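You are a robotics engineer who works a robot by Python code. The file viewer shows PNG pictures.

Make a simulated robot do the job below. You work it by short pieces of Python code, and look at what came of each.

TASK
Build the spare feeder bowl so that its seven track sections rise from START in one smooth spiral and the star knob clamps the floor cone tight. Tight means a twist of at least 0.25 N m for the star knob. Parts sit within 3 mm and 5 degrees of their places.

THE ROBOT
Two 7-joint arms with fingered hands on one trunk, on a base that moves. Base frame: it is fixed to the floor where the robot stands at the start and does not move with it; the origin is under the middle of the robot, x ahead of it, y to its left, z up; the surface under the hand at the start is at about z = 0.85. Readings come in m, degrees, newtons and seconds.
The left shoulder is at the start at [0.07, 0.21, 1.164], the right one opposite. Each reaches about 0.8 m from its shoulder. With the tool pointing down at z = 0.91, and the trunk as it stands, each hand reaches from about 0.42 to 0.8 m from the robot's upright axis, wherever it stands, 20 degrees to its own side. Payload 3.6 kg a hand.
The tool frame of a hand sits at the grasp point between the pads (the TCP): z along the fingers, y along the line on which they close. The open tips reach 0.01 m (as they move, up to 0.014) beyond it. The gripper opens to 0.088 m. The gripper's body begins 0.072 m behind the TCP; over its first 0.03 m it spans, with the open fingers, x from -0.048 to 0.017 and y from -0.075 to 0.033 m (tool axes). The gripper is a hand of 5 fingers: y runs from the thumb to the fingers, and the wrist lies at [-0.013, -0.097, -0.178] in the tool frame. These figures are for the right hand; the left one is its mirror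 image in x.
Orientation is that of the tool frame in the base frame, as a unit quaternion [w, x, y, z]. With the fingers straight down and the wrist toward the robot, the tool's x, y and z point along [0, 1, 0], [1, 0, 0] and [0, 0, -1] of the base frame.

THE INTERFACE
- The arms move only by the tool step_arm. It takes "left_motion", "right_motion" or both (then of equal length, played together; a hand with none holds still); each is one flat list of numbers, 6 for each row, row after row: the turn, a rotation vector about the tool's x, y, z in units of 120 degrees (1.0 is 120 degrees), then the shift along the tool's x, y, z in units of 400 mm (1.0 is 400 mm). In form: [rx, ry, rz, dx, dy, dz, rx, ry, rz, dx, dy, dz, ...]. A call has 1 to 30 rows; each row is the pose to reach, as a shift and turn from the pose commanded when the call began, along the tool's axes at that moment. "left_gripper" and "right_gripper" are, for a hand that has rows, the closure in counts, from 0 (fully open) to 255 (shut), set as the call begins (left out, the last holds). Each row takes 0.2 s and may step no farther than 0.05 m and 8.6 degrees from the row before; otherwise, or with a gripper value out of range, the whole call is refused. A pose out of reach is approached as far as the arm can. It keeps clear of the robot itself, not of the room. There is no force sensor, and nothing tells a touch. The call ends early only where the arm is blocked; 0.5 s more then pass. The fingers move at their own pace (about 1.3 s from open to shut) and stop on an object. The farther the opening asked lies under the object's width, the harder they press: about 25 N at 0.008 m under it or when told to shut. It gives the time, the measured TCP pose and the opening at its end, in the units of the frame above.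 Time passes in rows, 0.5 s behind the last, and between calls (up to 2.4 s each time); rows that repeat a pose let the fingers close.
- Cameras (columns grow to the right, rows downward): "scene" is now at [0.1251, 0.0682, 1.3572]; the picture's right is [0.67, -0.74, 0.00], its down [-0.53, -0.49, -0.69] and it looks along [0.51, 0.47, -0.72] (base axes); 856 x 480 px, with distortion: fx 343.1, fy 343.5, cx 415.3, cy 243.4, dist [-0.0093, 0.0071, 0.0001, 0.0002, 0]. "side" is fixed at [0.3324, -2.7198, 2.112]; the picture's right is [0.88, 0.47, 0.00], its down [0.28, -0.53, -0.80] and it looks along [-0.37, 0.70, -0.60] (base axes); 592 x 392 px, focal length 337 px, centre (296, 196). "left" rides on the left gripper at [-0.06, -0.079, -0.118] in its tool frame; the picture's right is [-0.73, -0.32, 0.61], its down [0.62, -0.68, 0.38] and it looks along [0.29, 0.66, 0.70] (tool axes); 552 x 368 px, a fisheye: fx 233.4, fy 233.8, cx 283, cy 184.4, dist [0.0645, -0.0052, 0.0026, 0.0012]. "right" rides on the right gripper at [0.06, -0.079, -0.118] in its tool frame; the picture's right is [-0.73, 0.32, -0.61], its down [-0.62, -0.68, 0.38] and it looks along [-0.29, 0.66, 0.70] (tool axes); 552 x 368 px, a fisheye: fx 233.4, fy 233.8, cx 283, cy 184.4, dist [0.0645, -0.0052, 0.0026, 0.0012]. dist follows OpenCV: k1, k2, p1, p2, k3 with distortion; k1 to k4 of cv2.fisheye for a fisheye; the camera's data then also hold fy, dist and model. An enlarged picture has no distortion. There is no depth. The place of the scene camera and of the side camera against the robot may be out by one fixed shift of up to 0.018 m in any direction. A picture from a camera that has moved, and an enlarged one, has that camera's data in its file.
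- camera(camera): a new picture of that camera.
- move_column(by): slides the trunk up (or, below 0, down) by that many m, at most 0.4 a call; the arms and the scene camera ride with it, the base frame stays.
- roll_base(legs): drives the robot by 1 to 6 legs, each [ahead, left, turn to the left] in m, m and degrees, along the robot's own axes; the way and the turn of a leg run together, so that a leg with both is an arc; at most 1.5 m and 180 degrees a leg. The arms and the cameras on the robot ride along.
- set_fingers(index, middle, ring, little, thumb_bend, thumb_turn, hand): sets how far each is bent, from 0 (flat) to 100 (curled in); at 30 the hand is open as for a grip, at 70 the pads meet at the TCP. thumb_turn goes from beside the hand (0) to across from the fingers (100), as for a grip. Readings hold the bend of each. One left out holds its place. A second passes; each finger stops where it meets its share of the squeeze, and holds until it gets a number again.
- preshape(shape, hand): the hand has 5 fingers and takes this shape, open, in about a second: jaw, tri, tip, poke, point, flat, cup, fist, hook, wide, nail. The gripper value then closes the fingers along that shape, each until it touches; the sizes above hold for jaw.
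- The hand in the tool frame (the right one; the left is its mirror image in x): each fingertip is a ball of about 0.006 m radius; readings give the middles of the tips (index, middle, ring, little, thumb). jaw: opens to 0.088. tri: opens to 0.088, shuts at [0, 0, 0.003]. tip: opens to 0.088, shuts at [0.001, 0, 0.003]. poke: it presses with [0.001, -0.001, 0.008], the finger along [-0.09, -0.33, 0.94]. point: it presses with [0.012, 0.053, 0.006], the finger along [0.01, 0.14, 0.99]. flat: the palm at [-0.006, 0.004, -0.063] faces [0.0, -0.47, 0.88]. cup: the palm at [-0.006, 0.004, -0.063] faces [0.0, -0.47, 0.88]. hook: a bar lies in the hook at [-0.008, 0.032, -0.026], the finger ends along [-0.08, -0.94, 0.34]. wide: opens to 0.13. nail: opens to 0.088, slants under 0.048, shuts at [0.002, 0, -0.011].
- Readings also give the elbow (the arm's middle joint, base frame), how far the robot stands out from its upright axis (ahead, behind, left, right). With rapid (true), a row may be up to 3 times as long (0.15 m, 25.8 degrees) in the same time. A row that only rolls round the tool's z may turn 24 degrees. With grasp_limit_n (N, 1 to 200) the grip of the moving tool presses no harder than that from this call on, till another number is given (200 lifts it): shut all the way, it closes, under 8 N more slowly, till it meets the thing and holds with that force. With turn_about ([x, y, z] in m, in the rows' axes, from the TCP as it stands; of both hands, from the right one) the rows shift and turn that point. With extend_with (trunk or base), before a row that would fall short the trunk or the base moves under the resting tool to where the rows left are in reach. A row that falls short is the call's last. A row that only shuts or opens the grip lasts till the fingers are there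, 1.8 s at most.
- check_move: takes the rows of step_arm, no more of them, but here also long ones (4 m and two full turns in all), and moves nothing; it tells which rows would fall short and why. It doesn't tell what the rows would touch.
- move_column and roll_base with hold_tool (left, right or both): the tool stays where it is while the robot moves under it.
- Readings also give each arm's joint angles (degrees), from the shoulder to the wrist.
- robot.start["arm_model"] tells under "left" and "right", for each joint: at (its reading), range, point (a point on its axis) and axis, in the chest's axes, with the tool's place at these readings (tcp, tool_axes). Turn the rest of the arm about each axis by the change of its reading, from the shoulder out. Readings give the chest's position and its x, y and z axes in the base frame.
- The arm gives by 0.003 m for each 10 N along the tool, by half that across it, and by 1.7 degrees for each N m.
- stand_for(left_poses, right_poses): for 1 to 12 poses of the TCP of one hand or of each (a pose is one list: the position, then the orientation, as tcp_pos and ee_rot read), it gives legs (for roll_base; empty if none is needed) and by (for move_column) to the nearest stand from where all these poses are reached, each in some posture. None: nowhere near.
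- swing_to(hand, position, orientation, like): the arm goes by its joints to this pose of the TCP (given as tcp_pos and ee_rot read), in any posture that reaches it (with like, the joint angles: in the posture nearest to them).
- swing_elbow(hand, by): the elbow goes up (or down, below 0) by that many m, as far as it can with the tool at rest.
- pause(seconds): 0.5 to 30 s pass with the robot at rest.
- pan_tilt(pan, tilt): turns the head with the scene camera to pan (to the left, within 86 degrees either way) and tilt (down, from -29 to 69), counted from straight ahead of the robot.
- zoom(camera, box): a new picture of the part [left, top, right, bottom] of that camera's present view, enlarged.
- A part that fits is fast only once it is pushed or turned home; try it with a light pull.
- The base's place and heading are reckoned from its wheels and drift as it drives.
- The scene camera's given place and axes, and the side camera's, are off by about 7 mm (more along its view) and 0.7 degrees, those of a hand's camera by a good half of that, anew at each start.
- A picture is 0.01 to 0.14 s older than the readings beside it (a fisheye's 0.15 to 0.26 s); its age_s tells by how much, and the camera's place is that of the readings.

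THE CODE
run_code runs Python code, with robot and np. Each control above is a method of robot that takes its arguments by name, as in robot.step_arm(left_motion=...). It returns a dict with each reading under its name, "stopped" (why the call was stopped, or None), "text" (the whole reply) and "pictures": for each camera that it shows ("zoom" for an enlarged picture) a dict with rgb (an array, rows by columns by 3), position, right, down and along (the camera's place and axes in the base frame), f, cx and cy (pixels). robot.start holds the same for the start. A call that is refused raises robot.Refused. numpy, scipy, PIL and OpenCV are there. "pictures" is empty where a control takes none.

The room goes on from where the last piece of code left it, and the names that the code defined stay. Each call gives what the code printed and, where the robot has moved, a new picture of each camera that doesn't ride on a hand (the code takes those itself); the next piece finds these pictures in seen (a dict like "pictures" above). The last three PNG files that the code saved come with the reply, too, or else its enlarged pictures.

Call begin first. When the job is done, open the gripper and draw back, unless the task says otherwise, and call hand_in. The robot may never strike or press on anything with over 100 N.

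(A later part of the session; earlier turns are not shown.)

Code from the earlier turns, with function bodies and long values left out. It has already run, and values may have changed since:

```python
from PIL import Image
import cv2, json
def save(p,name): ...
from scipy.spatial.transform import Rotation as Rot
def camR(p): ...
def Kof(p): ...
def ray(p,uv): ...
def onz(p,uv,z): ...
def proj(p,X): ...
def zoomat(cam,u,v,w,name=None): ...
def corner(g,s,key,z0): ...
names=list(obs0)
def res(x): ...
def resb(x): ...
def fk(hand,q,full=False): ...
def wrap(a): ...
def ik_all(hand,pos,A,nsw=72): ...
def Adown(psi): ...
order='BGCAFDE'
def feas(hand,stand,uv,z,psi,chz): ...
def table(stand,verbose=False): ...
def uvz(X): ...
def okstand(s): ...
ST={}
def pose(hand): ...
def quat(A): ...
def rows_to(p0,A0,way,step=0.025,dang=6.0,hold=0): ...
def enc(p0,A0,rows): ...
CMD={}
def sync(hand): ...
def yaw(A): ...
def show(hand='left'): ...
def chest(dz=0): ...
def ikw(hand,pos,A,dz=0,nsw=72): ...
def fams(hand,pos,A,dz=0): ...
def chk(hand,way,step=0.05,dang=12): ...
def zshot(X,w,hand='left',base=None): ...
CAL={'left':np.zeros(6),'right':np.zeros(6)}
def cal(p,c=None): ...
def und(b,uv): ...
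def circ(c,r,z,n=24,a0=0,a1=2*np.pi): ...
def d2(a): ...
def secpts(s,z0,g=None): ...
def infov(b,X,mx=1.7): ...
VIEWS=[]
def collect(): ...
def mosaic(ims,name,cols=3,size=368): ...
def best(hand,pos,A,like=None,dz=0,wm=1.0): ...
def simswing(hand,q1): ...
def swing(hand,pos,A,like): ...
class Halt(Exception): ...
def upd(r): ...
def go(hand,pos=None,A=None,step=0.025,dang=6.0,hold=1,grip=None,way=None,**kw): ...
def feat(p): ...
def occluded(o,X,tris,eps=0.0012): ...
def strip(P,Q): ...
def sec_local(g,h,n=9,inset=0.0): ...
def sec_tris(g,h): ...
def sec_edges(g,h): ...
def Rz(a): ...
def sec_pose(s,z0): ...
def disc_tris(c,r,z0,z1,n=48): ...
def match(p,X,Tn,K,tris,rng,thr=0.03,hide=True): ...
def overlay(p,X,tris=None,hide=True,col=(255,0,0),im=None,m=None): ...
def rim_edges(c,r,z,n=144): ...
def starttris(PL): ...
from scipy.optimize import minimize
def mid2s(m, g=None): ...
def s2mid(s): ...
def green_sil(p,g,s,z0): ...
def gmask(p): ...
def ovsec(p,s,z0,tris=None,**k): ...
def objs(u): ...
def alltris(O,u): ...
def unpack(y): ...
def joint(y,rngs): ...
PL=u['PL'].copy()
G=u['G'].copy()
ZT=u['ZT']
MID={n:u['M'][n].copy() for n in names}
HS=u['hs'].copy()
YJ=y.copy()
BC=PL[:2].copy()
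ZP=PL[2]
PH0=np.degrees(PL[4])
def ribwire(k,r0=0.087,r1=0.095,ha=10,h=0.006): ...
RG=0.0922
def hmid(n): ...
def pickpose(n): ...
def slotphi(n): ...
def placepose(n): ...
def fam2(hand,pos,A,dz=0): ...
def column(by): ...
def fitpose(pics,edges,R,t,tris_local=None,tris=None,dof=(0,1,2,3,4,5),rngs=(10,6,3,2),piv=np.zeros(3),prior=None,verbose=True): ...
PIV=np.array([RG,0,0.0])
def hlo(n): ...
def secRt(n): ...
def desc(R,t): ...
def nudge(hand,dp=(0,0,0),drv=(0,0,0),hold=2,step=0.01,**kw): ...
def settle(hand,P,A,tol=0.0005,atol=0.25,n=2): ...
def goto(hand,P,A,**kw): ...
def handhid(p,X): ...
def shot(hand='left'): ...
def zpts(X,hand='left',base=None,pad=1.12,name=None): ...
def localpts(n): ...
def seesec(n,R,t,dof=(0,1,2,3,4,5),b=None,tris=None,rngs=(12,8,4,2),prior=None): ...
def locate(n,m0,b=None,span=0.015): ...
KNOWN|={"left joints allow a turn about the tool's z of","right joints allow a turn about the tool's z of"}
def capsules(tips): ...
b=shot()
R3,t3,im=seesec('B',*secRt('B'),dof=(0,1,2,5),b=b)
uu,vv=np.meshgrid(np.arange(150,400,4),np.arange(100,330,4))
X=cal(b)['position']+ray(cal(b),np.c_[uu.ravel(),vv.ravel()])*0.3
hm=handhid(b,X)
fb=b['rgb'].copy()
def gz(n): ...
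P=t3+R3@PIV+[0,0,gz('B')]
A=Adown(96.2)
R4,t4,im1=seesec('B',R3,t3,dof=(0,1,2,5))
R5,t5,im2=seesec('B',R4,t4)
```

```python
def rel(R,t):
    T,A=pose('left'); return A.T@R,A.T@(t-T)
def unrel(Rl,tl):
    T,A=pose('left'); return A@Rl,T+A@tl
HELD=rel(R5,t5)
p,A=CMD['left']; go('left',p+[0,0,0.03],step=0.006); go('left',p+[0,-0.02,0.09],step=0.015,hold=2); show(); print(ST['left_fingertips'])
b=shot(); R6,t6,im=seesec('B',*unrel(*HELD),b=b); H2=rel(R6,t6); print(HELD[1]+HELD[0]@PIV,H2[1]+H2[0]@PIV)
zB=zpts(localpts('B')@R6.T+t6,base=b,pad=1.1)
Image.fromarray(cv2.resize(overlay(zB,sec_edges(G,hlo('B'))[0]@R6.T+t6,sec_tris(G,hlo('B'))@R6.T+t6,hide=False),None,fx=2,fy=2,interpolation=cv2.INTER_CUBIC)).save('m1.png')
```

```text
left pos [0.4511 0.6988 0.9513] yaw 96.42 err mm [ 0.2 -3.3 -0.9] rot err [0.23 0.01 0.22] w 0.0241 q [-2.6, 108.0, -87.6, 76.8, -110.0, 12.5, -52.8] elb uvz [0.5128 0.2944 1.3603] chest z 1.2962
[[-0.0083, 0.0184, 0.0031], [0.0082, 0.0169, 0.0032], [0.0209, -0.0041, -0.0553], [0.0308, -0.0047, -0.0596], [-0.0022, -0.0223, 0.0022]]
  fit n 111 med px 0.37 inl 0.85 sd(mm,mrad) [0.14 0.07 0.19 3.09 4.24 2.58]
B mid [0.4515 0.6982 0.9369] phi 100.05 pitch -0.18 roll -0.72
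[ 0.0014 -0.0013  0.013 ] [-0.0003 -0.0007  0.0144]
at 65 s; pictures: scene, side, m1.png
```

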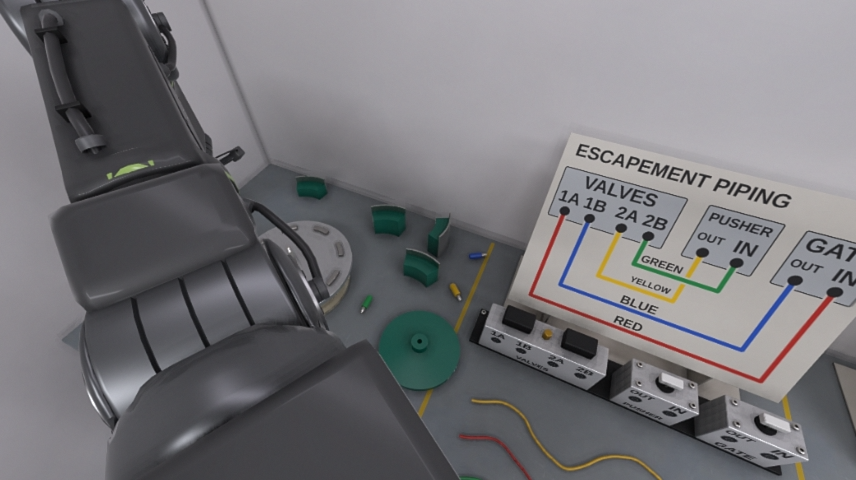

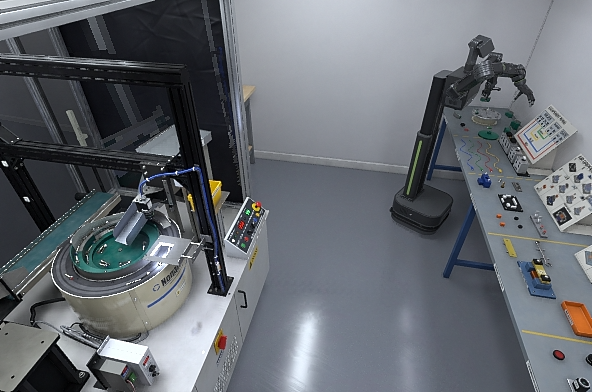

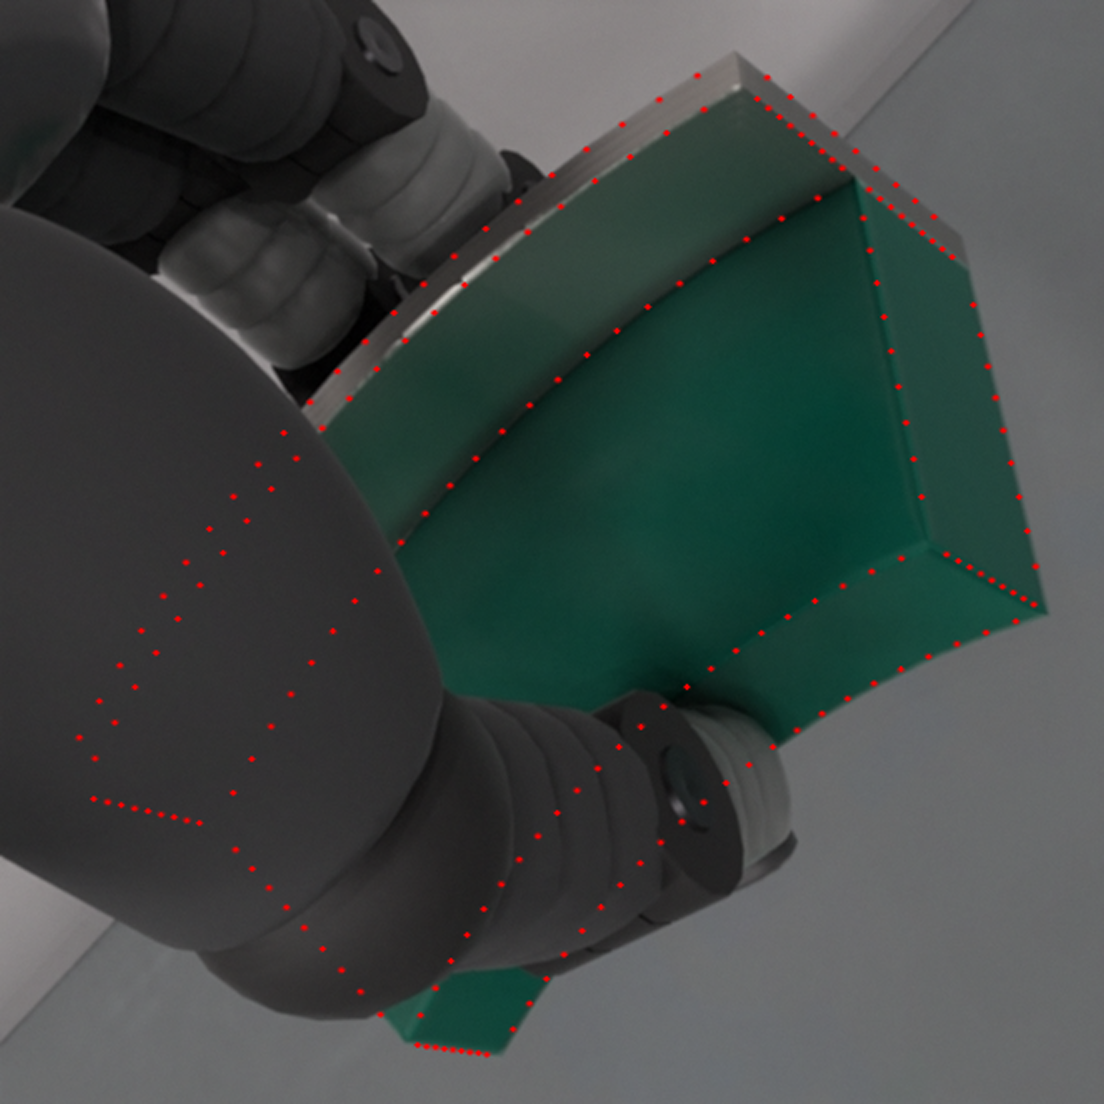

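```python
_hh=handhid
def handhid(p,X):
    h=_hh(p,X)
    if h.any() and p.get('usegreen',True):
        if 'gmd' not in p: p['gmd']=cv2.dilate(gmask(p),np.ones((7,7),np.uint8))
        uv=np.round(proj(cal(p),X)).astype(int); H,W=p['gmd'].shape; ok=(uv[:,0]>=0)&(uv[:,0]<W)&(uv[:,1]>=0)&(uv[:,1]<H)
        g=np.zeros(len(X),bool); g[ok]=p['gmd'][uv[ok,1],uv[ok,0]]>0; h&=~g
    return h
PLACED={}
def slotRt(n,dr=0,dt=0,dz=0,pl=None):
    R=Rz(np.radians(slotphi(n))); c=np.r_[BC,ZP] if pl is None else pl
    return R,c+R@[dr,dt,dz]
GS=G.copy(); GS[4]=0
def fixedtris(c=None):
    c=np.r_[BC,ZP] if c is None else c
    T=[sec_tris(GS,HS[0])@Rz(np.radians(PH0)).T+c]+[sec_tris(G,hlo(n))@Rz(np.radians(slotphi(n))).T+c for n in PLACED]
    return np.concatenate(T)
def ribs_local():
    return np.vstack([circ((0,0),r,z,9,np.radians(PH0-45*k-10.5),np.radians(PH0-45*k+10.5)) for k in range(1,8) for r,z in((0.0865,0),(0.0875,0.006),(0.0945,0.006),(0.0955,0))])
def seeplate(b,heldtris=None):
    c=np.r_[BC,ZP]; q=cal(b); E=rim_edges((0,0),PL[3],0,360); X=E[0]+c
    cc=(X-q['position'])@camR(q); n=cc[:,:2]/np.maximum(cc[:,2:],1e-3); uv=proj(q,X)
    T=fixedtris() if heldtris is None else np.concatenate([fixedtris(),heldtris])
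    vis=(np.abs(n).max(1)<1.9)&(cc[:,2]>0.02)&(uv[:,1]<362)&(uv[:,0]<545)&~_hh(b,X)&~occluded(q['position'],X,T)
    idx=np.where(vis)[0]; a=np.unwrap(np.radians(idx*1.0)); ang=(idx-np.degrees(np.arctan2(*(q['position'][:2]-BC)[::-1])))%360; idx=idx[np.argsort(ang)]
    pics=[zpts(X[ch],base=b,pad=1.25) for ch in np.array_split(idx,3) if len(ch)>3]
    for p in pics: p['usegreen']=False
    R,t=fitpose(pics,E,np.eye(3),c,None,T,dof=(0,1,2),rngs=(8,4,2),prior=[0.001,0.001,0.0005,1,1,1])
    print('  plate offset mm',np.round((t-c)*1000,2),'visible deg',len(idx))
    return t,[overlay(p,np.vstack([E[0][::2],ribs_local()])+t,T) for p in pics]
def secerr(n,R,t,pl):
    Rd,td=slotRt(n,pl=pl); e=Rd.T@(t+R@PIV-td-Rd@PIV); a=np.degrees(Rot.from_matrix(Rd.T@R).as_rotvec())
    print('%s error: radial %.2f tang(ccw) %.2f height %.2f mm | roll %.2f pitch %.2f yaw %.2f deg'%(n,*(e*1000),*a)); return e,a
def toolfor(R,t):
    A=R@HELD[0].T; return t-A@HELD[1],A
def measure(n,name='m1.png'):
    global HELD,PLN
    b=shot(); R,t,im=seesec(n,*unrel(*HELD),b=b,tris=fixedtris()); HELD=rel(R,t)
    PLN,ims=seeplate(b,sec_tris(G,hlo(n))@R.T+t); e,a=secerr(n,R,t,PLN)
    if name: mosaic([im]+ims,name,2,460)
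    return e,a
HELD=H2
P,A=toolfor(*slotRt('B',dr=0.002,dt=-0.002,dz=0.04)); p,A0=CMD['left']
go('left',way=[(np.r_[p[:2],0.985],A0),(np.r_[P[:2],0.985],A)],step=0.015,dang=5); goto('left',P,A,step=0.008); show()
e,a=measure('B')
```

```text
left pos [0.4062 0.5023 0.9743] yaw 147.90 err mm [ 0.2  0.4 -0.3] rot err [ 0.21  0.08 -0.03] w 0.0225 q [-1.5, 121.9, -74.8, 116.0, -92.4, 47.8, -12.3] elb uvz [0.5083 0.2674 1.4311] chest z 1.2944
  fit n 49 med px 0.40 inl 0.78 sd(mm,mrad) [0.21 0.17 0.34 5.73 8.11 6.19]
B mid [0.4029 0.5026 0.9534] phi 150.40 pitch 1.13 roll -0.43
  fit n 239 med px 0.18 inl 1.00 sd(mm,mrad) [0.05 0.04 0.09]
  plate offset mm [-0.1   0.47 -1.44] visible deg 95
B error: radial 5.51 tang(ccw) -0.67 height 34.72 mm | roll -0.42 pitch 1.14 yaw -1.14 deg
at 71 s; pictures: scene, side, m1.png
```

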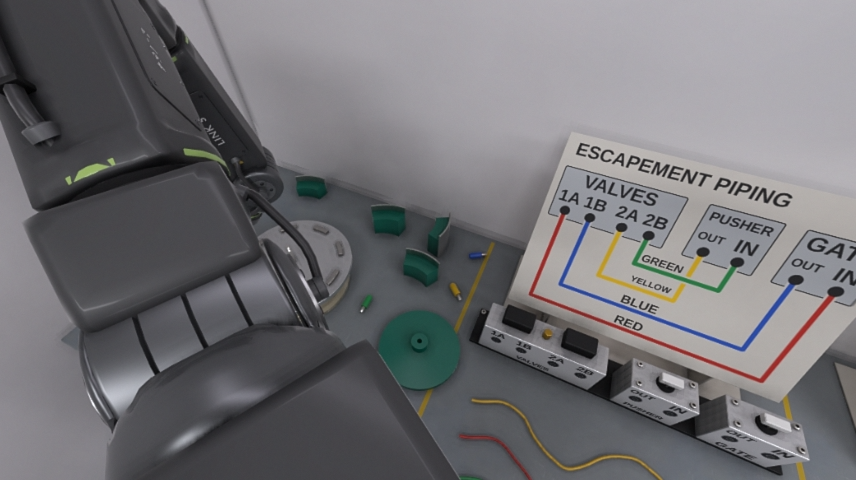

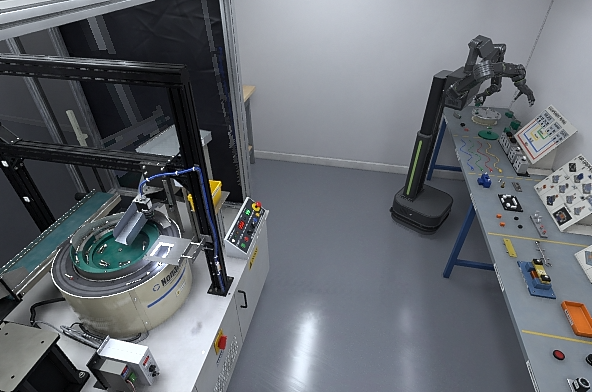

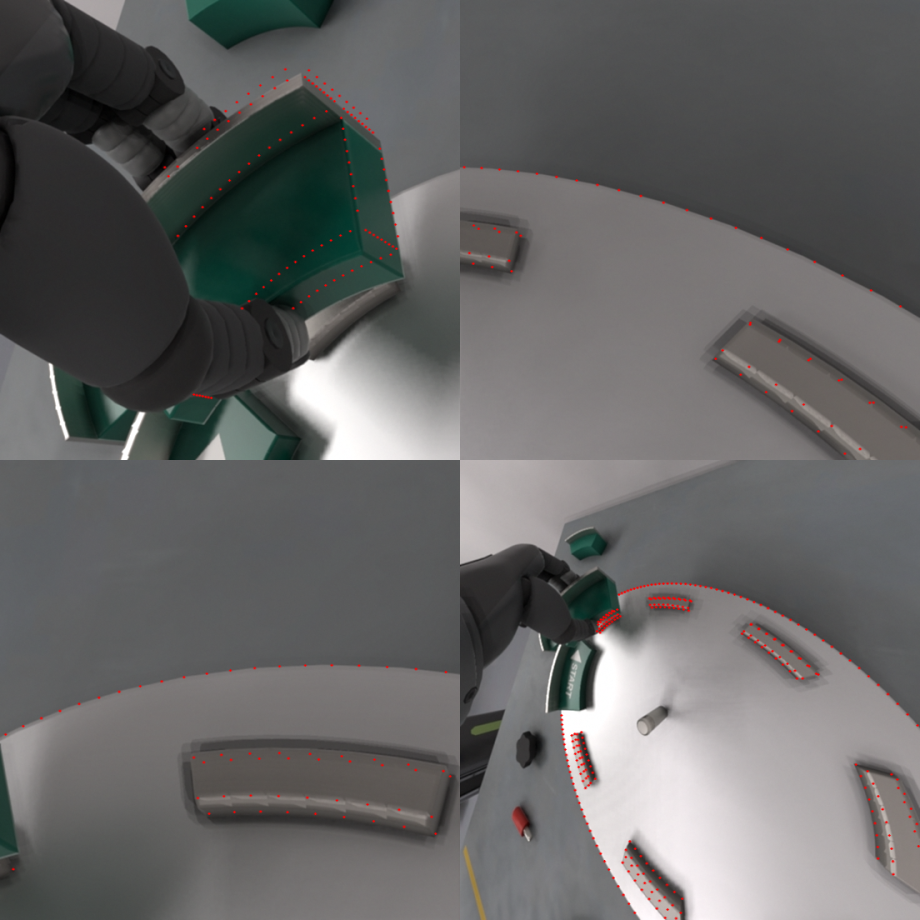

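```python
print(ST['left_fingertips'],ST['left_bend'])
b=shot()
def fit_multi(n,R,t,b,tris=None,tries=((0,0),(8,0),(16,0),(-8,0),(0,6),(0,-6))):
    z=zpts(localpts(n)@R.T+t,base=b,pad=1.35); E=sec_edges(G,hlo(n)); T=sec_tris(G,hlo(n)); bestv=None
    piv=np.array([RG,0,gz(n)])
    for pit,yw in tries:
        R1=R@Rot.from_rotvec(np.radians([0,-pit,yw])).as_matrix(); t1=t+R@piv-R1@piv
        try: R2,t2=fitpose([z],E,R1,t1,T,tris,piv=piv,rngs=(24,16,10,5,2),prior=[0.005]*3+[0.15]*3,verbose=False)
        except Exception as ex: continue
        TT=T@R2.T+t2 if tris is None else np.concatenate([tris,T@R2.T+t2])
        idx,uv,nr,w=match(z,E[0]@R2.T+t2,E[1]@R2.T,E[2],TT,2); r_=((proj(cal(z),E[0][idx]@R2.T+t2)-uv)*nr).sum(1); sc=(w*np.exp(-0.5*(r_/0.7)**2)).sum()
        if bestv is None or sc>bestv[0]: bestv=(sc,R2,t2,TT)
        if sc>110: break
    sc,R2,t2,TT=bestv; print(n,'score %.0f'%sc,desc(R2,t2)); return R2,t2,overlay(z,E[0]@R2.T+t2,TT)
R7,t7,im=fit_multi('B',*toolpose_sec) if False else fit_multi('B',*unrel(*H2),b)
HELD=rel(R7,t7); print(HELD[1]+HELD[0]@PIV); secerr('B',R7,t7,PLN)
Image.fromarray(cv2.resize(im,None,fx=1.5,fy=1.5,interpolation=cv2.INTER_CUBIC)).save('m1.png')
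r=robot.zoom(camera='side',box=[455,85,515,125]); save(r['pictures']['zoom'],'z1.png')
```

```text
[[-0.0059, 0.0176, 0.004], [0.0084, 0.0182, 0.0034], [0.0209, -0.0041, -0.0553], [0.0308, -0.0047, -0.0596], [0.0012, -0.0219, 0.002]] [59.0, 59.0, 100.0, 100.0, 56.0, 100.0]
B score 82 mid [0.4084 0.4983 0.9598] phi 149.03 pitch 0.49 roll 1.06
[ 0.0021 -0.0041  0.0145]
B error: radial -1.43 tang(ccw) 0.50 height 41.11 mm | roll 1.07 pitch 0.46 yaw -2.52 deg
at 71 s; pictures: m1.png, z1.png
```

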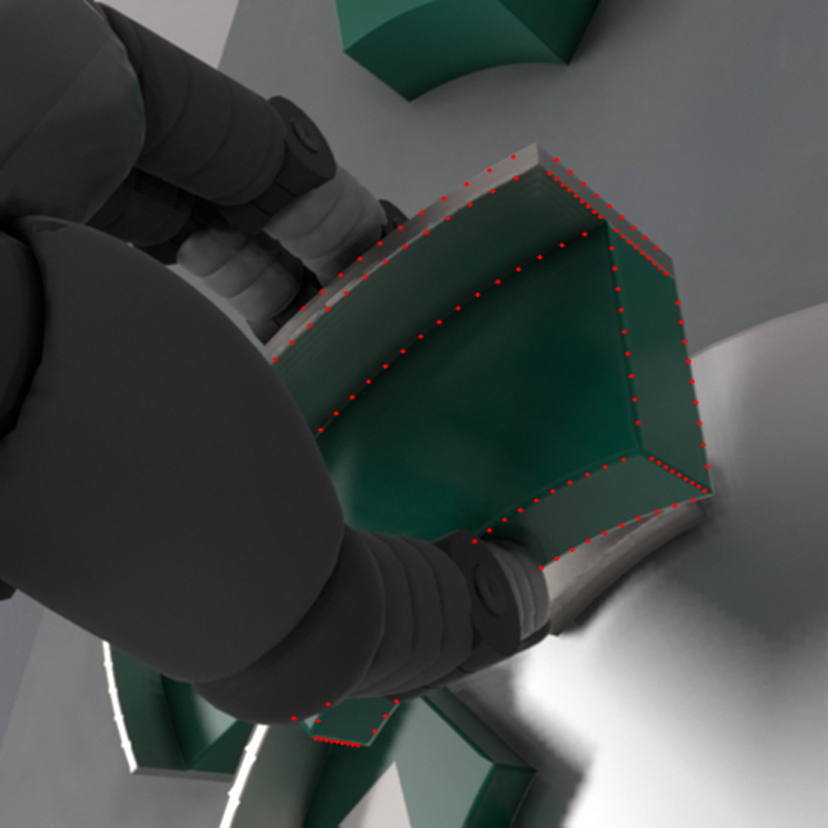

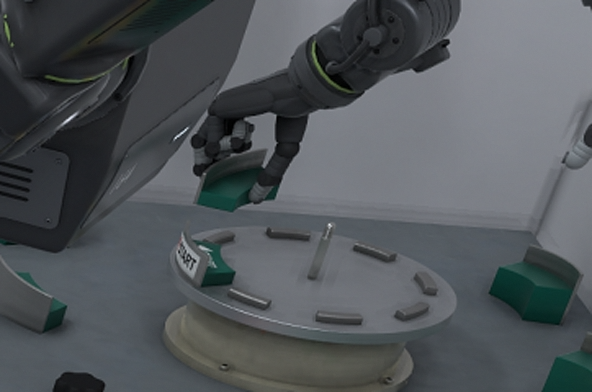

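```python
def fit_multi(n,R,t,b,tris=None,good=72):
    z=zpts(localpts(n)@R.T+t,base=b,pad=1.3); E=sec_edges(G,hlo(n)); T=sec_tris(G,hlo(n)); bestv=None
    piv=np.array([RG,0,gz(n)])
    for d,pit,yw,rn in (((0,0,0),0,0,(6,4,2)),((0,0,0),0,0,(20,12,6,2)),((-0.003,0,0),0,0,(20,12,6,2)),((0.003,0,0),0,0,(20,12,6,2)),((0,0.003,0),0,-3,(20,12,6,2)),((0,-0.003,0),0,3,(20,12,6,2)),((0,0,0),8,0,(24,16,10,5,2)),((0,0,0),-8,0,(24,16,10,5,2))):
        R1=R@Rot.from_rotvec(np.radians([0,-pit,yw])).as_matrix(); t1=t+R@(piv+d)-R1@piv
        try: R2,t2=fitpose([z],E,R1,t1,T,tris,piv=piv,rngs=rn,prior=[0.004]*3+[0.08]*3,verbose=False)
        except Exception as ex: continue
        TT=T@R2.T+t2 if tris is None else np.concatenate([tris,T@R2.T+t2])
        idx,uv,nr,w=match(z,E[0]@R2.T+t2,E[1]@R2.T,E[2],TT,2); r_=((proj(cal(z),E[0][idx]@R2.T+t2)-uv)*nr).sum(1); sc=(w*np.exp(-0.5*(r_/0.7)**2)).sum()
        if bestv is None or sc>bestv[0]: bestv=(sc,R2,t2,TT)
    sc,R2,t2,TT=bestv; print(n,'score %.0f'%sc,desc(R2,t2)); return R2,t2,overlay(z,E[0]@R2.T+t2,TT)
def measure(n,name='m1.png'):
    global HELD,PLN,LASTIM,LASTRT
    b=shot(); R,t,im=fit_multi(n,*unrel(*HELD),b,tris=fixedtris()); HELD=rel(R,t); LASTRT=(R,t)
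    print('  in hand mm',np.round((HELD[1]+HELD[0]@PIV)*1000,1),'w',ST['left_grip_width'])
    PLN,ims=seeplate(b,sec_tris(G,hlo(n))@R.T+t); e,a=secerr(n,R,t,PLN); LASTIM=[im]+ims
    if name: mosaic([im,ims[-1]],name,2,500)
    return e,a
def servo(n,dr=0,dt=0,dz=0,step=0.004,rot=True):
    """move the held section from its last measured pose to the slot pose plus offsets"""
    R,t=LASTRT; Rd,td=slotRt(n,dr,dt,dz,pl=PLN); T,A=pose('left')
    if not rot: td=td+Rd@PIV-R@PIV; Rd=R
    dR=Rd@R.T; Tn=td+dR@(T-t); p,Ac=CMD['left']
    return go('left',p+(Tn-T),dR@Ac,step=step,hold=2)
LASTRT=(R7,t7)
servo('B',0.001,-0.002,0.03); e,a=measure('B',None)
servo('B',0.001,-0.001,0.012); e,a=measure('B')
```

```text
B score 74 mid [0.4084 0.5026 0.9489] phi 150.40 pitch 0.13 roll -0.78
  in hand mm [ 1.3 -2.3 12.9] w 0.0228
  fit n 219 med px 0.21 inl 1.00 sd(mm,mrad) [0.06 0.04 0.09]
  plate offset mm [ 0.52  1.05 -1.91] visible deg 89
B error: radial 0.91 tang(ccw) -2.46 height 30.60 mm | roll -0.78 pitch 0.14 yaw -1.15 deg
B score 72 mid [0.4087 0.501  0.9291] phi 153.60 pitch -0.76 roll -0.23
  in hand mm [ 1.3 -5.5 15.1] w 0.0224
  fit n 195 med px 0.23 inl 1.00 sd(mm,mrad) [0.07 0.04 0.09]
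  plate offset mm [ 1.14  0.87 -3.19] visible deg 78
B error: radial 0.55 tang(ccw) -1.08 height 12.16 mm | roll -0.22 pitch -0.76 yaw 2.05 deg
at 74 s; pictures: scene, side, m1.png
```

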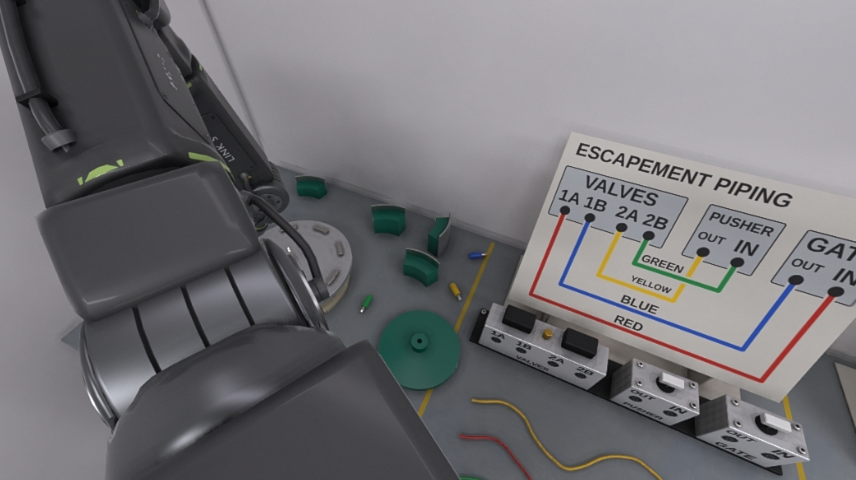

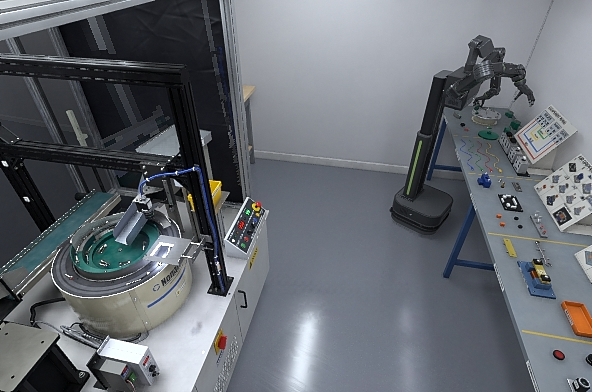

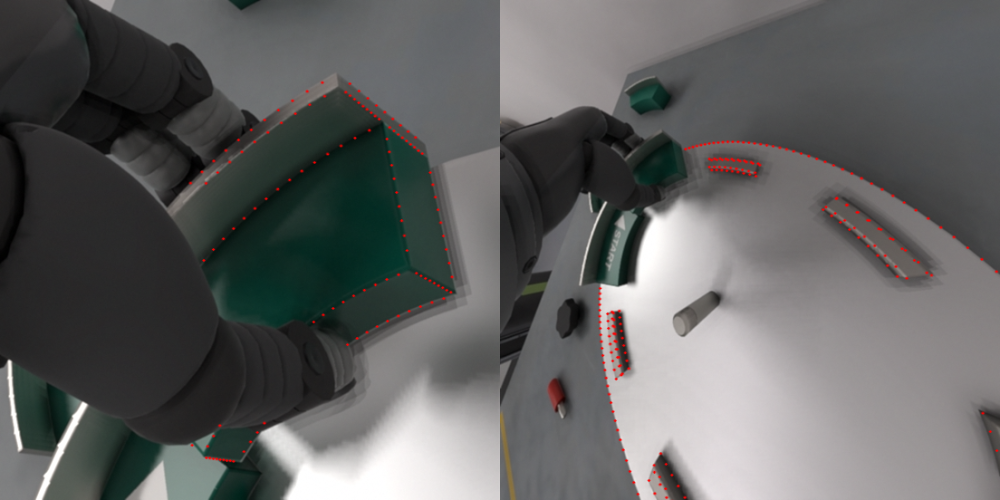

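```python
ims=[]
for i in range(4):
    upd(robot.pause(seconds=0.6)); b=shot(); R,t,im=fit_multi('B',*unrel(*HELD),b,tris=fixedtris()); h=rel(R,t)
    print(np.round((h[1]+h[0]@PIV)*1000,1),ST['left_grip_width'],ST['left_bend'],np.array(ST['left_fingertips'])[[0,1,4]].ravel(),ST['left_tcp_pos'],ST['left_ee_rot']); ims.append(im)
mosaic(ims,'m1.png',2,500)
```

```text
B score 74 mid [0.4088 0.501  0.9293] phi 153.65 pitch -0.72 roll -0.25
[ 1.3 -5.6 15. ] 0.0224 [60.0, 60.0, 100.0, 100.0, 56.0, 100.0] [-0.0074  0.0163  0.0025  0.0068  0.0172  0.0023 -0.0003 -0.0212  0.0032] [0.4047, 0.5048, 0.9444] [-0.006, -0.511, 0.859, 0.004]
B score 73 mid [0.4088 0.501  0.9293] phi 153.66 pitch -0.70 roll -0.23
[ 1.3 -5.6 15. ] 0.0224 [60.0, 60.0, 100.0, 100.0, 56.0, 100.0] [-0.0074  0.0163  0.0025  0.0068  0.0172  0.0023 -0.0003 -0.0212  0.0032] [0.4047, 0.5048, 0.9444] [-0.006, -0.511, 0.859, 0.004]
B score 74 mid [0.4088 0.501  0.9293] phi 153.66 pitch -0.68 roll -0.24
[ 1.3 -5.6 15. ] 0.0224 [60.0, 60.0, 100.0, 100.0, 56.0, 100.0] [-0.0074  0.0163  0.0025  0.0068  0.0172  0.0023 -0.0003 -0.0212  0.0032] [0.4047, 0.5048, 0.9444] [-0.006, -0.511, 0.859, 0.004]
B score 74 mid [0.4088 0.501  0.9293] phi 153.67 pitch -0.76 roll -0.20
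[ 1.3 -5.6 15. ] 0.0224 [60.0, 60.0, 100.0, 100.0, 56.0, 100.0] [-0.0074  0.0163  0.0025  0.0068  0.0172  0.0023 -0.0003 -0.0212  0.0032] [0.4047, 0.5048, 0.9444] [-0.006, -0.511, 0.859, 0.004]
at 76 s; pictures: scene, side, m1.png
```

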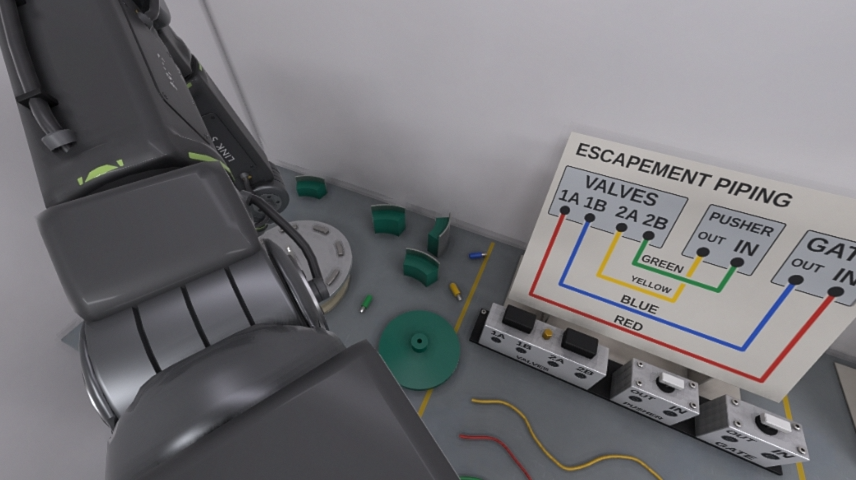

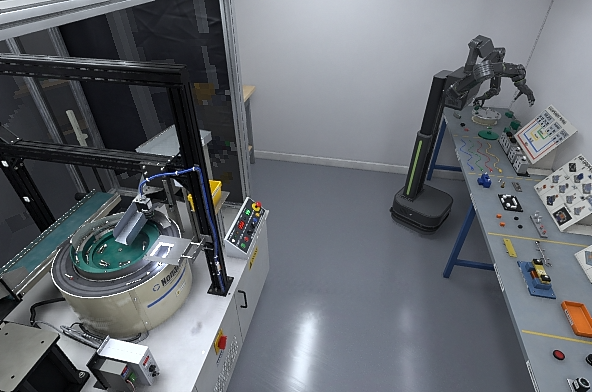

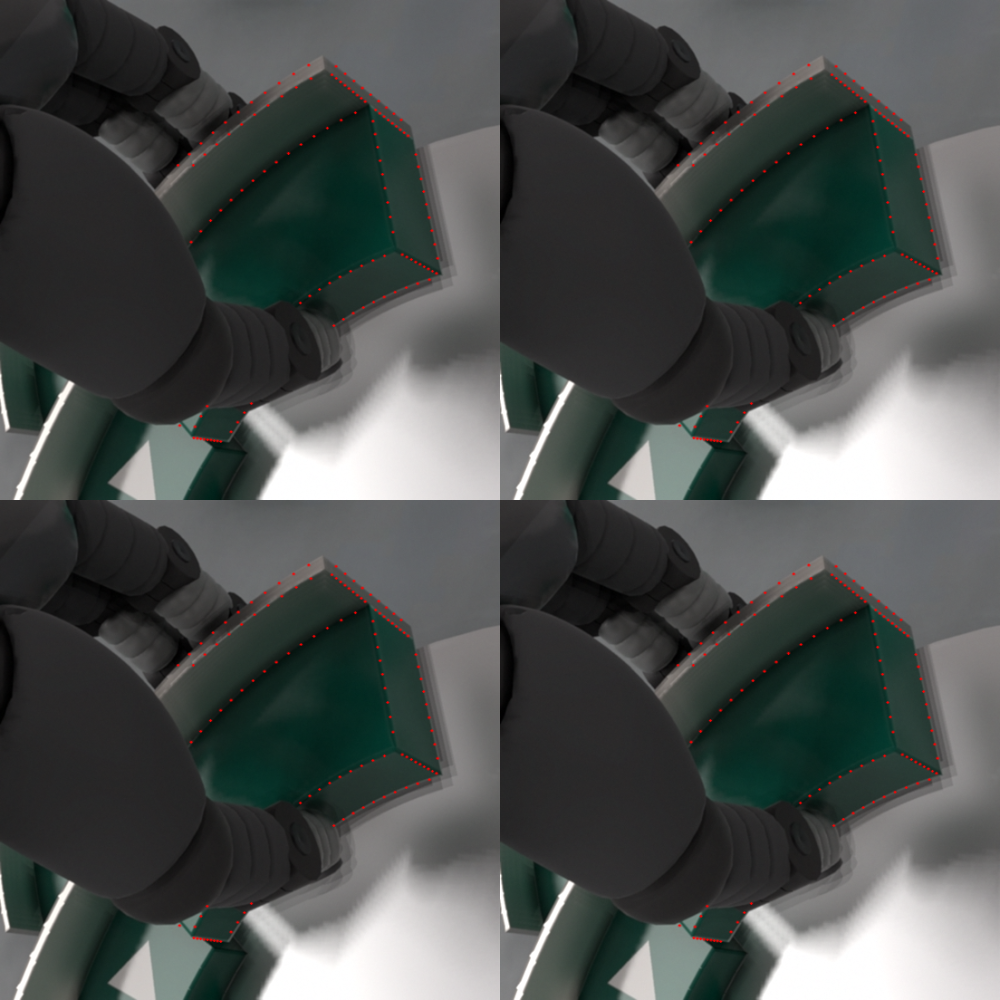

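```python
def zfix(box=(225,160,345,280)):
    p=robot.zoom(camera='left',box=list(box))['pictures']['zoom']; p['tool']=pose('left'); p['hand']='left'; p['tips']=ST['left_fingertips']; return p
Zs=[zfix()]
nudge('left',[0,0,0.004],step=0.002); Zs.append(zfix()); show()
nudge('left',[0,0,0.004],step=0.002); Zs.append(zfix()); show()
nudge('left',[0,0,-0.004],step=0.002); Zs.append(zfix()); show()
for z in Zs: print(z['f'],z['cx'],z['cy'], z['tool'][1].T@(z['position']-z['tool'][0]), z['tool'][1].T@z['along'])
g=lambda z:cv2.cvtColor(z['rgb'],cv2.COLOR_RGB2GRAY)
mosaic([np.clip(np.dstack([g(Zs[i]),g(Zs[i+1]),g(Zs[i+1])])*1.8,0,255).astype(np.uint8) for i in range(3)]+[Zs[-1]['rgb']],'m1.png',2,500)
```

```text
left pos [0.4054 0.5039 0.9489] yaw 151.49 err mm [ 1.2  0.2 -0.1] rot err [ 0.11  0.06 -0.1 ] w 0.0226 q [-2.4, 116.8, -74.2, 111.9, -91.6, 48.9, -9.8] elb uvz [0.5121 0.2777 1.4067] chest z 1.2944
left pos [0.4048 0.5046 0.9525] yaw 151.49 err mm [ 0.6  0.9 -0.5] rot err [ 0.11  0.06 -0.1 ] w 0.0226 q [-2.2, 117.6, -74.4, 112.5, -91.3, 48.7, -10.0] elb uvz [0.5141 0.2781 1.4119] chest z 1.2944
left pos [0.4051 0.5042 0.9479] yaw 151.49 err mm [ 0.9  0.5 -1.1] rot err [ 0.11  0.06 -0.1 ] w 0.0229 q [-2.4, 116.9, -74.3, 112.1, -91.7, 48.8, -9.6] elb uvz [0.5116 0.2743 1.4097] chest z 1.2944
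1005.4 266.2 109.7 [-0.0602 -0.0824 -0.1174] [0.2918 0.6566 0.6955]
1005.4 266.2 109.7 [-0.0601 -0.0795 -0.1178] [0.2908 0.6559 0.6966]
1005.4 266.2 109.7 [-0.0593 -0.08   -0.1186] [0.2897 0.6575 0.6956]
1005.4 266.2 109.7 [-0.0587 -0.0806 -0.1208] [0.2895 0.6577 0.6954]
at 80 s; pictures: scene, side, m1.png
```

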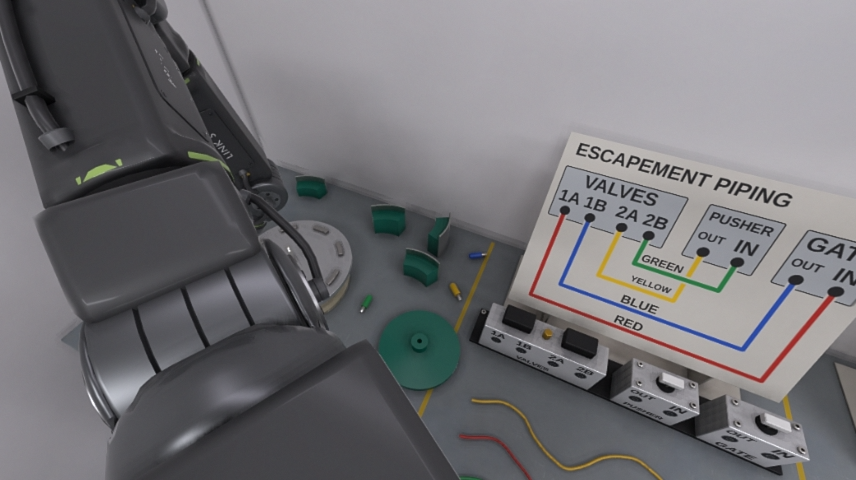

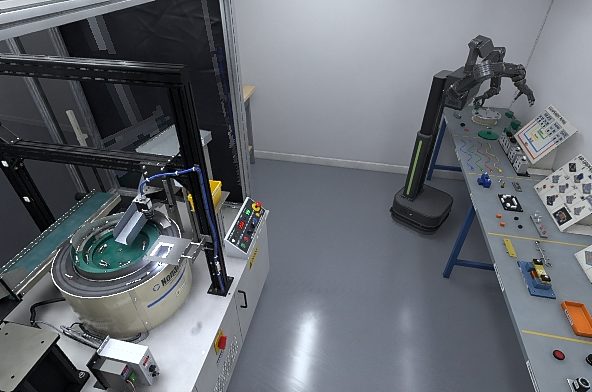

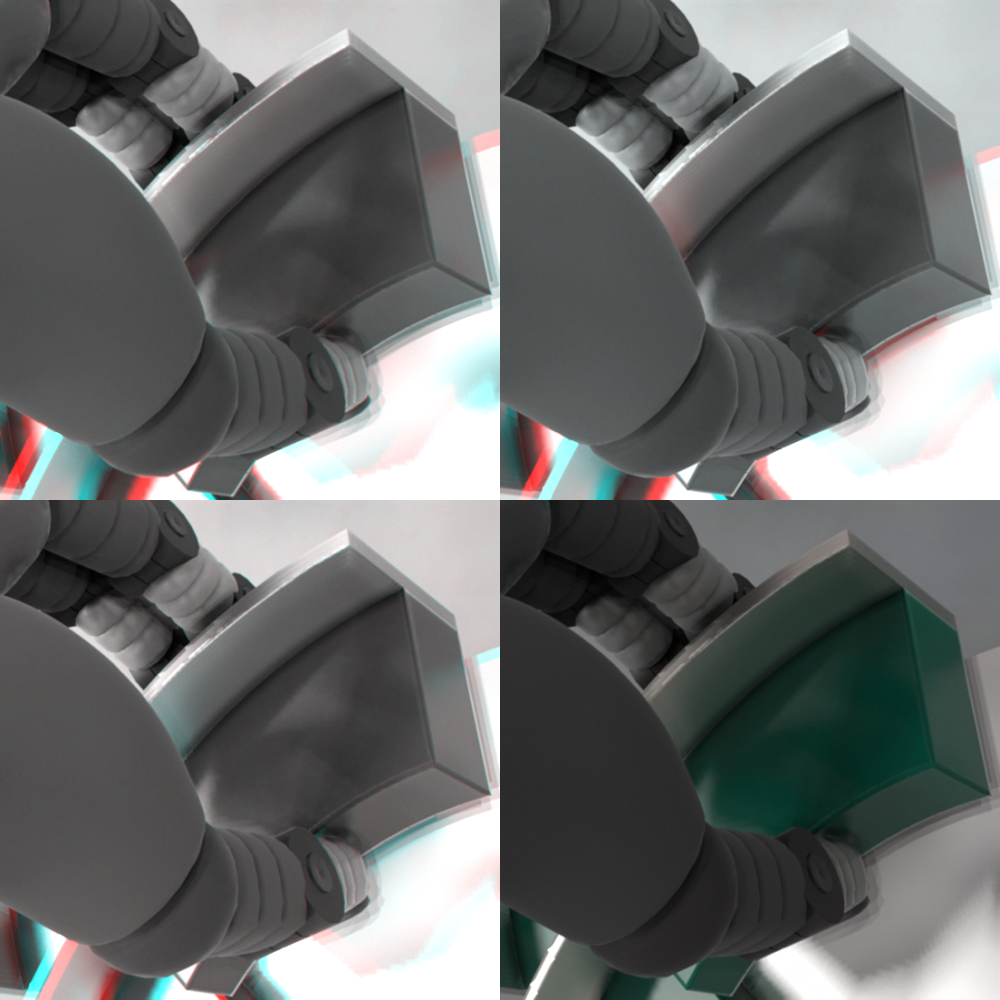

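```python
allp=[v['full'] for v in VIEWS]+Zs+[zB]
mp=np.array([p['tool'][1].T@(p['position']-p['tool'][0]) for p in allp]); print(mp.mean(0),mp.std(0))
MR=Rot.from_matrix([p['tool'][1].T@camR(p) for p in allp]); print(np.degrees((MR*MR.mean().inv()).as_rotvec()).std(0))
MOUNT={'left':(np.array([-0.06,-0.079,-0.118]),MR.mean().as_matrix())}
Mx=np.diag([-1,1,1.]); MOUNT['right']=(np.array([0.06,-0.079,-0.118]),Mx@MR.mean().as_matrix()@Mx)
print(MOUNT)
def cal(p,c=None):
    if 'hand' not in p: return p
    c=CAL[p['hand']] if c is None else c; T,A=p['tool']; mp,mR=MOUNT[p['hand']]; R=A@Rot.from_rotvec(c[3:]).as_matrix()@mR
    q=dict(p); q['position']=T+A@(mp+c[:3]); q['right'],q['down'],q['along']=R.T
    return q
for v in VIEWS:
    for p in v.values(): p['tips']=[[-0.0072,0.0495,0.0021],[0.0074,0.0502,0.0025],[0.021,-0.0056,-0.0464],[0.0309,-0.0068,-0.052],[-0.0003,-0.05,0.0007]]; p['usegreen']=False
MIDB=MID['B'].copy()
y=YJ.copy(); y[48:]=0
y=joint(y,(10,6,3,2)); u=unpack(y)
for k in u: print(k,u[k])
print(np.degrees(u['G'][3]),np.degrees(u['PL'][4])); CAL['left']=u['c'].copy()
```

```text
[-0.0598 -0.0797 -0.1187] [0.0008 0.0012 0.0011]
[0.0673 0.0819 0.0772]
{'left': (array([-0.06 , -0.079, -0.118]), array([[-0.7261,  0.6236,  0.2895],
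       [-0.3231, -0.6812,  0.657 ],
       [ 0.6069,  0.3835,  0.6961]])), 'right': (array([ 0.06 , -0.079, -0.118]), array([[-0.7261, -0.6236, -0.2895],
       [ 0.3231, -0.6812,  0.657 ],
       [-0.6069,  0.3835,  0.6961]]))}
10 0.34402208490271574 5563
6 0.33076033478492123 5638
3 0.32383443537446116 5551
2 0.31516958747945706 5501
c [ 0.0012 -0.0048 -0.0003 -0.003  -0.0083  0.0039]
PL [ 0.488   0.4548  0.9147  0.114  -2.8508]
G [0.0775 0.1074 0.1104 0.3865 0.0068 0.0161]
ZT 0.8431264474410347
hs [ 0.0113 -0.0002]
M {'A': array([0.2543, 0.6152, 1.9543, 0.0325]), 'B': array([0.447 , 0.6319, 1.691 , 0.0116]), 'C': array([0.6717, 0.6673, 0.5328, 0.0257]), 'D': array([0.7187, 0.4225, 0.5705, 0.0467]), 'E': array([ 0.7667,  0.3032, -1.1783,  0.0539]), 'F': array([0.6688, 0.277 , 0.1613, 0.0399]), 'G': array([ 0.2717,  0.4312, -2.389 ,  0.0188])}
dv [[-0.0003  0.0004  0.0008  0.0012 -0.      0.0024]
 [-0.0003 -0.0002 -0.0007 -0.0012 -0.0007 -0.0004]
 [ 0.0004 -0.0003 -0.0001 -0.0006 -0.0004  0.0017]
 [ 0.      0.0005  0.0005  0.     -0.0019 -0.0006]
 [ 0.     -0.0003 -0.0002 -0.0003 -0.0024 -0.0002]
 [ 0.0002  0.0002 -0.      0.0005  0.0035 -0.0062]
 [-0.     -0.      0.0005  0.0021  0.0013  0.0022]
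 [-0.0001 -0.0005 -0.0005 -0.001   0.0006 -0.0013]
 [ 0.0001  0.0002 -0.0002 -0.0009 -0.0003  0.0025]]
22.145574289086696 -163.33861886855533
at 80 s; pictures: none, as the robot has not moved
```

```python
PL=u['PL'].copy(); G=u['G'].copy(); ZT=u['ZT']; MID={n:u['M'][n].copy() for n in names}; HS=u['hs'].copy(); YJ=y.copy()
BC=PL[:2].copy(); ZP=PL[2]; PH0=np.degrees(PL[4]); G[4]=0.007; GS=G.copy(); GS[4]=0; RG=(G[0]+G[2])/2; PIV=np.array([RG,0,0.])
def hlo(n): return 0.0116+0.00705*order.index(n)
def infit(z,n,H,rngs=(20,12,6,3,2),tris=None):
    T,A=z['tool']; R,t=A@H[0],T+A@H[1]; E=sec_edges(G,hlo(n)); Tl=sec_tris(G,hlo(n))
    R,t=fitpose([z],E,R,t,Tl,tris,piv=np.array([RG,0,0.01]),rngs=rngs,prior=[0.005]*3+[0.1]*3)
    H=(A.T@R,A.T@(t-T)); print('  in hand',np.round((H[1]+H[0]@PIV)*1000,1),np.round(np.degrees(Rot.from_matrix(np.array([[0,1,0],[1,0,0],[0,0,-1.]]).T@H[0]).as_rotvec()),2))
    return H,overlay(z,E[0]@R.T+t,Tl@R.T+t)
zB.pop('gmd',None)
H0=(H2[0],np.array([0,0,0.016])-H2[0]@PIV)
Ha,im1=infit(zB,'B',H0); ims=[im1]
for z in Zs[1:]:
    Hb,im=infit(z,'B',Ha,(6,3,2)); ims.append(im)
mosaic(ims,'m1.png',2,552)
```

```text
fit n 123 med px 0.39 inl 0.85 sd(mm,mrad) [0.07 0.05 0.11 2.33 3.36 1.8 ]
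  in hand [ 1.7 -1.2 17.9] [-0.55  0.27  3.97]
  fit n 120 med px 0.43 inl 0.78 sd(mm,mrad) [0.07 0.05 0.11 2.47 3.18 1.66]
  in hand [ 2.3 -1.6 18.2] [-0.32  1.35  2.99]
  fit n 120 med px 0.53 inl 0.76 sd(mm,mrad) [0.07 0.05 0.11 2.45 3.19 1.69]
  in hand [ 2.3 -1.5 18.3] [-0.38  1.28  2.93]
  fit n 121 med px 0.47 inl 0.75 sd(mm,mrad) [0.07 0.05 0.11 2.44 3.17 1.67]
  in hand [ 2.4 -1.6 18.3] [-0.29  1.32  2.85]
at 80 s; pictures: m1.png
```

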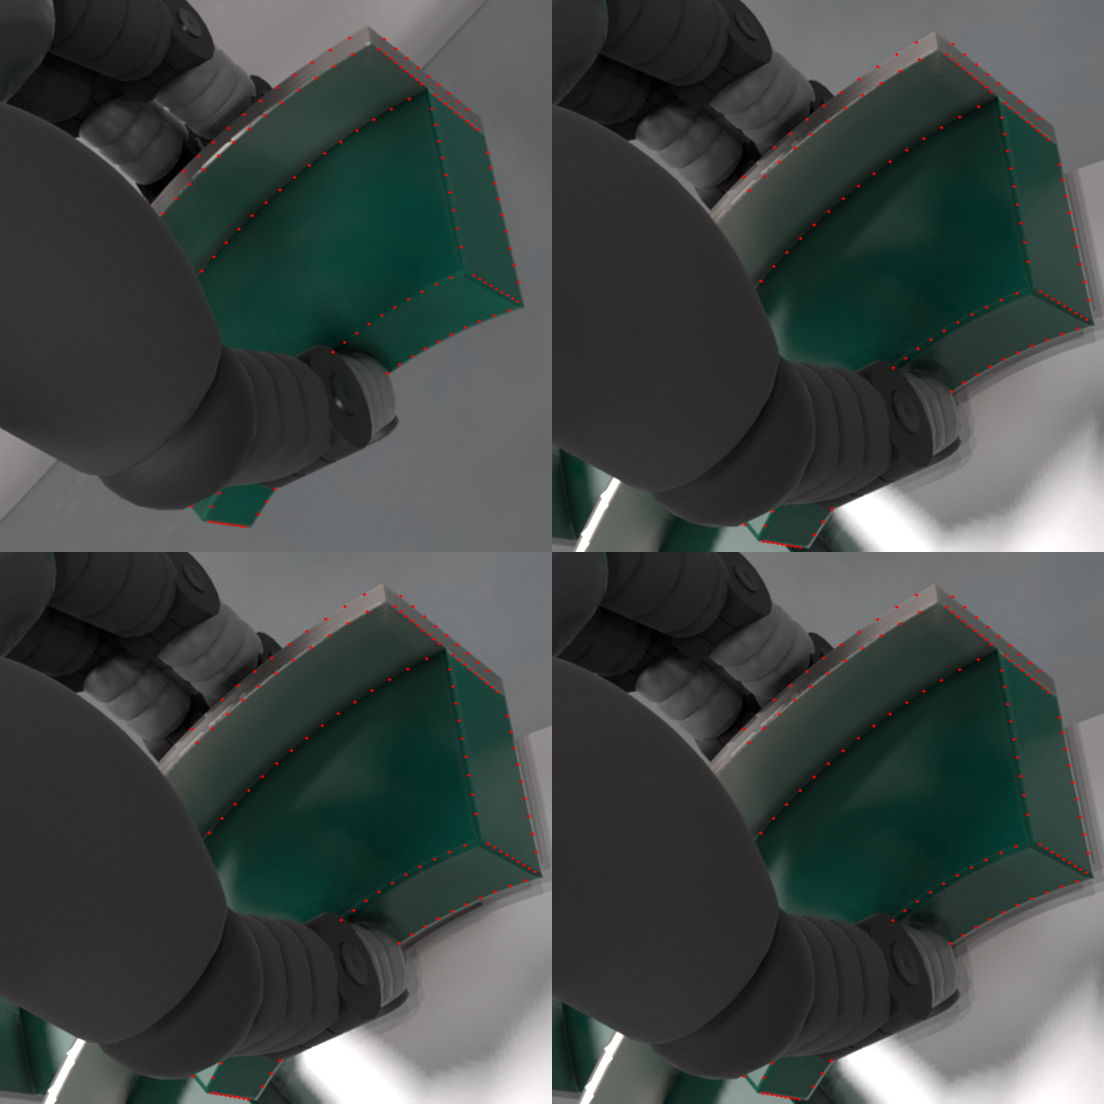

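```python
RIB=np.array([0.0882,0.0974,np.radians(10.5),0.006,0.001])
def rib_edges(rb,k):
    r0,r1,ha,h,c=rb; a0=np.radians(PH0-45*k); P=[];Tn=[]
    for ra,rb_,z,hh in((r0,r1,0,ha),(r0+c,r1-c,h,ha-c/0.093)):
        for r in(ra,rb_):
            x=circ((0,0),r,z,14,a0-hh,a0+hh); P.append(x[1:-1]); Tn.append(x[2:]-x[:-2])
        for s in(-1,1):
            d=np.r_[np.cos(a0+s*hh),np.sin(a0+s*hh),0]; P.append(np.linspace(ra+0.001,rb_-0.001,6)[:,None]*d+[0,0,z]); Tn.append(np.tile(d,(6,1)))
    Tn=np.vstack(Tn); return np.vstack(P),Tn/np.linalg.norm(Tn,axis=1,keepdims=True),np.zeros(len(Tn),int)
def rib_tris(rb,k):
    r0,r1,ha,h,c=rb; a0=np.radians(PH0-45*k); f=lambda r,z:circ((0,0),r,z,7,a0-ha,a0+ha)
    L=[f(r0,0),f(r0,h-c),f(r0+c,h),f(r1-c,h),f(r1,h-c),f(r1,0)]; T=[strip(L[i],L[i+1]) for i in range(5)]
    for e in(0,-1): T.append(np.array([[L[0][e],L[1][e],L[4][e]],[L[0][e],L[4][e],L[5][e]]]))
    return np.concatenate(T)
def plate_model():
    E=[rim_edges((0,0),PL[3],0,240)]+[rib_edges(RIB,k) for k in range(1,8) if order[k-1] not in PLACED]
    R=Rz(np.radians(PH0)); X,Tn,K=sec_edges(GS,HS[0]); E.append((X@R.T,Tn@R.T,K))
    T=np.concatenate([fixedtris(np.zeros(3))]+[rib_tris(RIB,k) for k in range(1,8) if order[k-1] not in PLACED])
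    return tuple(np.concatenate([e[i] for e in E]) for i in range(3)),T
def seeplate(b,heldtris=None):
    c=np.r_[BC,ZP]; q=cal(b); E,Tl=plate_model(); pics=[]
    T=fixedtris() if heldtris is None else np.concatenate([fixedtris(),heldtris])
    for k in range(8):
        a=np.radians(PH0-45*k); X=np.vstack([circ(BC,r,ZP,9,a-0.39,a+0.39) for r in(0.085,PL[3])])
        cc=(X-q['position'])@camR(q); n=cc[:,:2]/np.maximum(cc[:,2:],1e-3); uv=proj(q,X)
        vis=(np.abs(n).max(1)<1.9)&(cc[:,2]>0.02)&(uv[:,1]<364)&(uv[:,0]<548)&~_hh(b,X)&~occluded(q['position'],X,T)
        if vis.sum()>=5: p=zpts(X[vis],base=b,pad=1.15); p['usegreen']=False; pics.append(p)
    R,t=fitpose(pics,E,np.eye(3),c,Tl,heldtris,rngs=(12,6,3,2),prior=[0.0005,0.0005,0.0005,0.0005,0.0005,0.0005])
    print('  plate offset mm',np.round((t-c)*1000,2),'rot deg',np.round(np.degrees(Rot.from_matrix(R).as_rotvec()),2),'pics',len(pics))
    TT=Tl@R.T+t if heldtris is None else np.concatenate([Tl@R.T+t,heldtris])
    return (R,t),[overlay(p,E[0]@R.T+t,TT) for p in pics]
def slotRt(n,dr=0,dt=0,dz=0,pl=None):
    Rp,c=(np.eye(3),np.r_[BC,ZP]) if pl is None else pl; R=Rp@Rz(np.radians(slotphi(n)))
    return R,c+R@[dr,dt,dz]
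def measure(n,name='m1.png',wide=False):
    global HELD,PLN,LASTIM,LASTRT
    b=shot(); z=zpts(localpts(n)@unrel(*HELD)[0].T+unrel(*HELD)[1],base=b,pad=1.15)
    HELD,im=infit(z,n,HELD,(20,12,6,3,2) if wide else (6,3,2),tris=fixedtris()); R,t=LASTRT=unrel(*HELD)
    PLN,ims=seeplate(b,sec_tris(G,hlo(n))@R.T+t); e,a=secerr(n,R,t,PLN); LASTIM=[im]+ims
    if name: mosaic(LASTIM[:6],name,3,400)
    return e,a
HELD=Hb
e,a=measure('B')
```

```text
fit n 121 med px 0.44 inl 0.81 sd(mm,mrad) [0.08 0.05 0.12 2.53 3.43 1.77]
  in hand [ 2.5 -1.4 18.4] [-0.29  1.16  2.84]
  fit n 203 med px 0.46 inl 0.70 sd(mm,mrad) [0.05 0.05 0.11 0.49 0.48 0.43]
  plate offset mm [ 0.51  0.29 -1.35] rot deg [-0.01 -0.    0.01] pics 3
B error: radial 1.61 tang(ccw) -1.03 height 16.23 mm | roll 0.04 pitch 0.40 yaw 2.66 deg
at 80 s; pictures: m1.png
```

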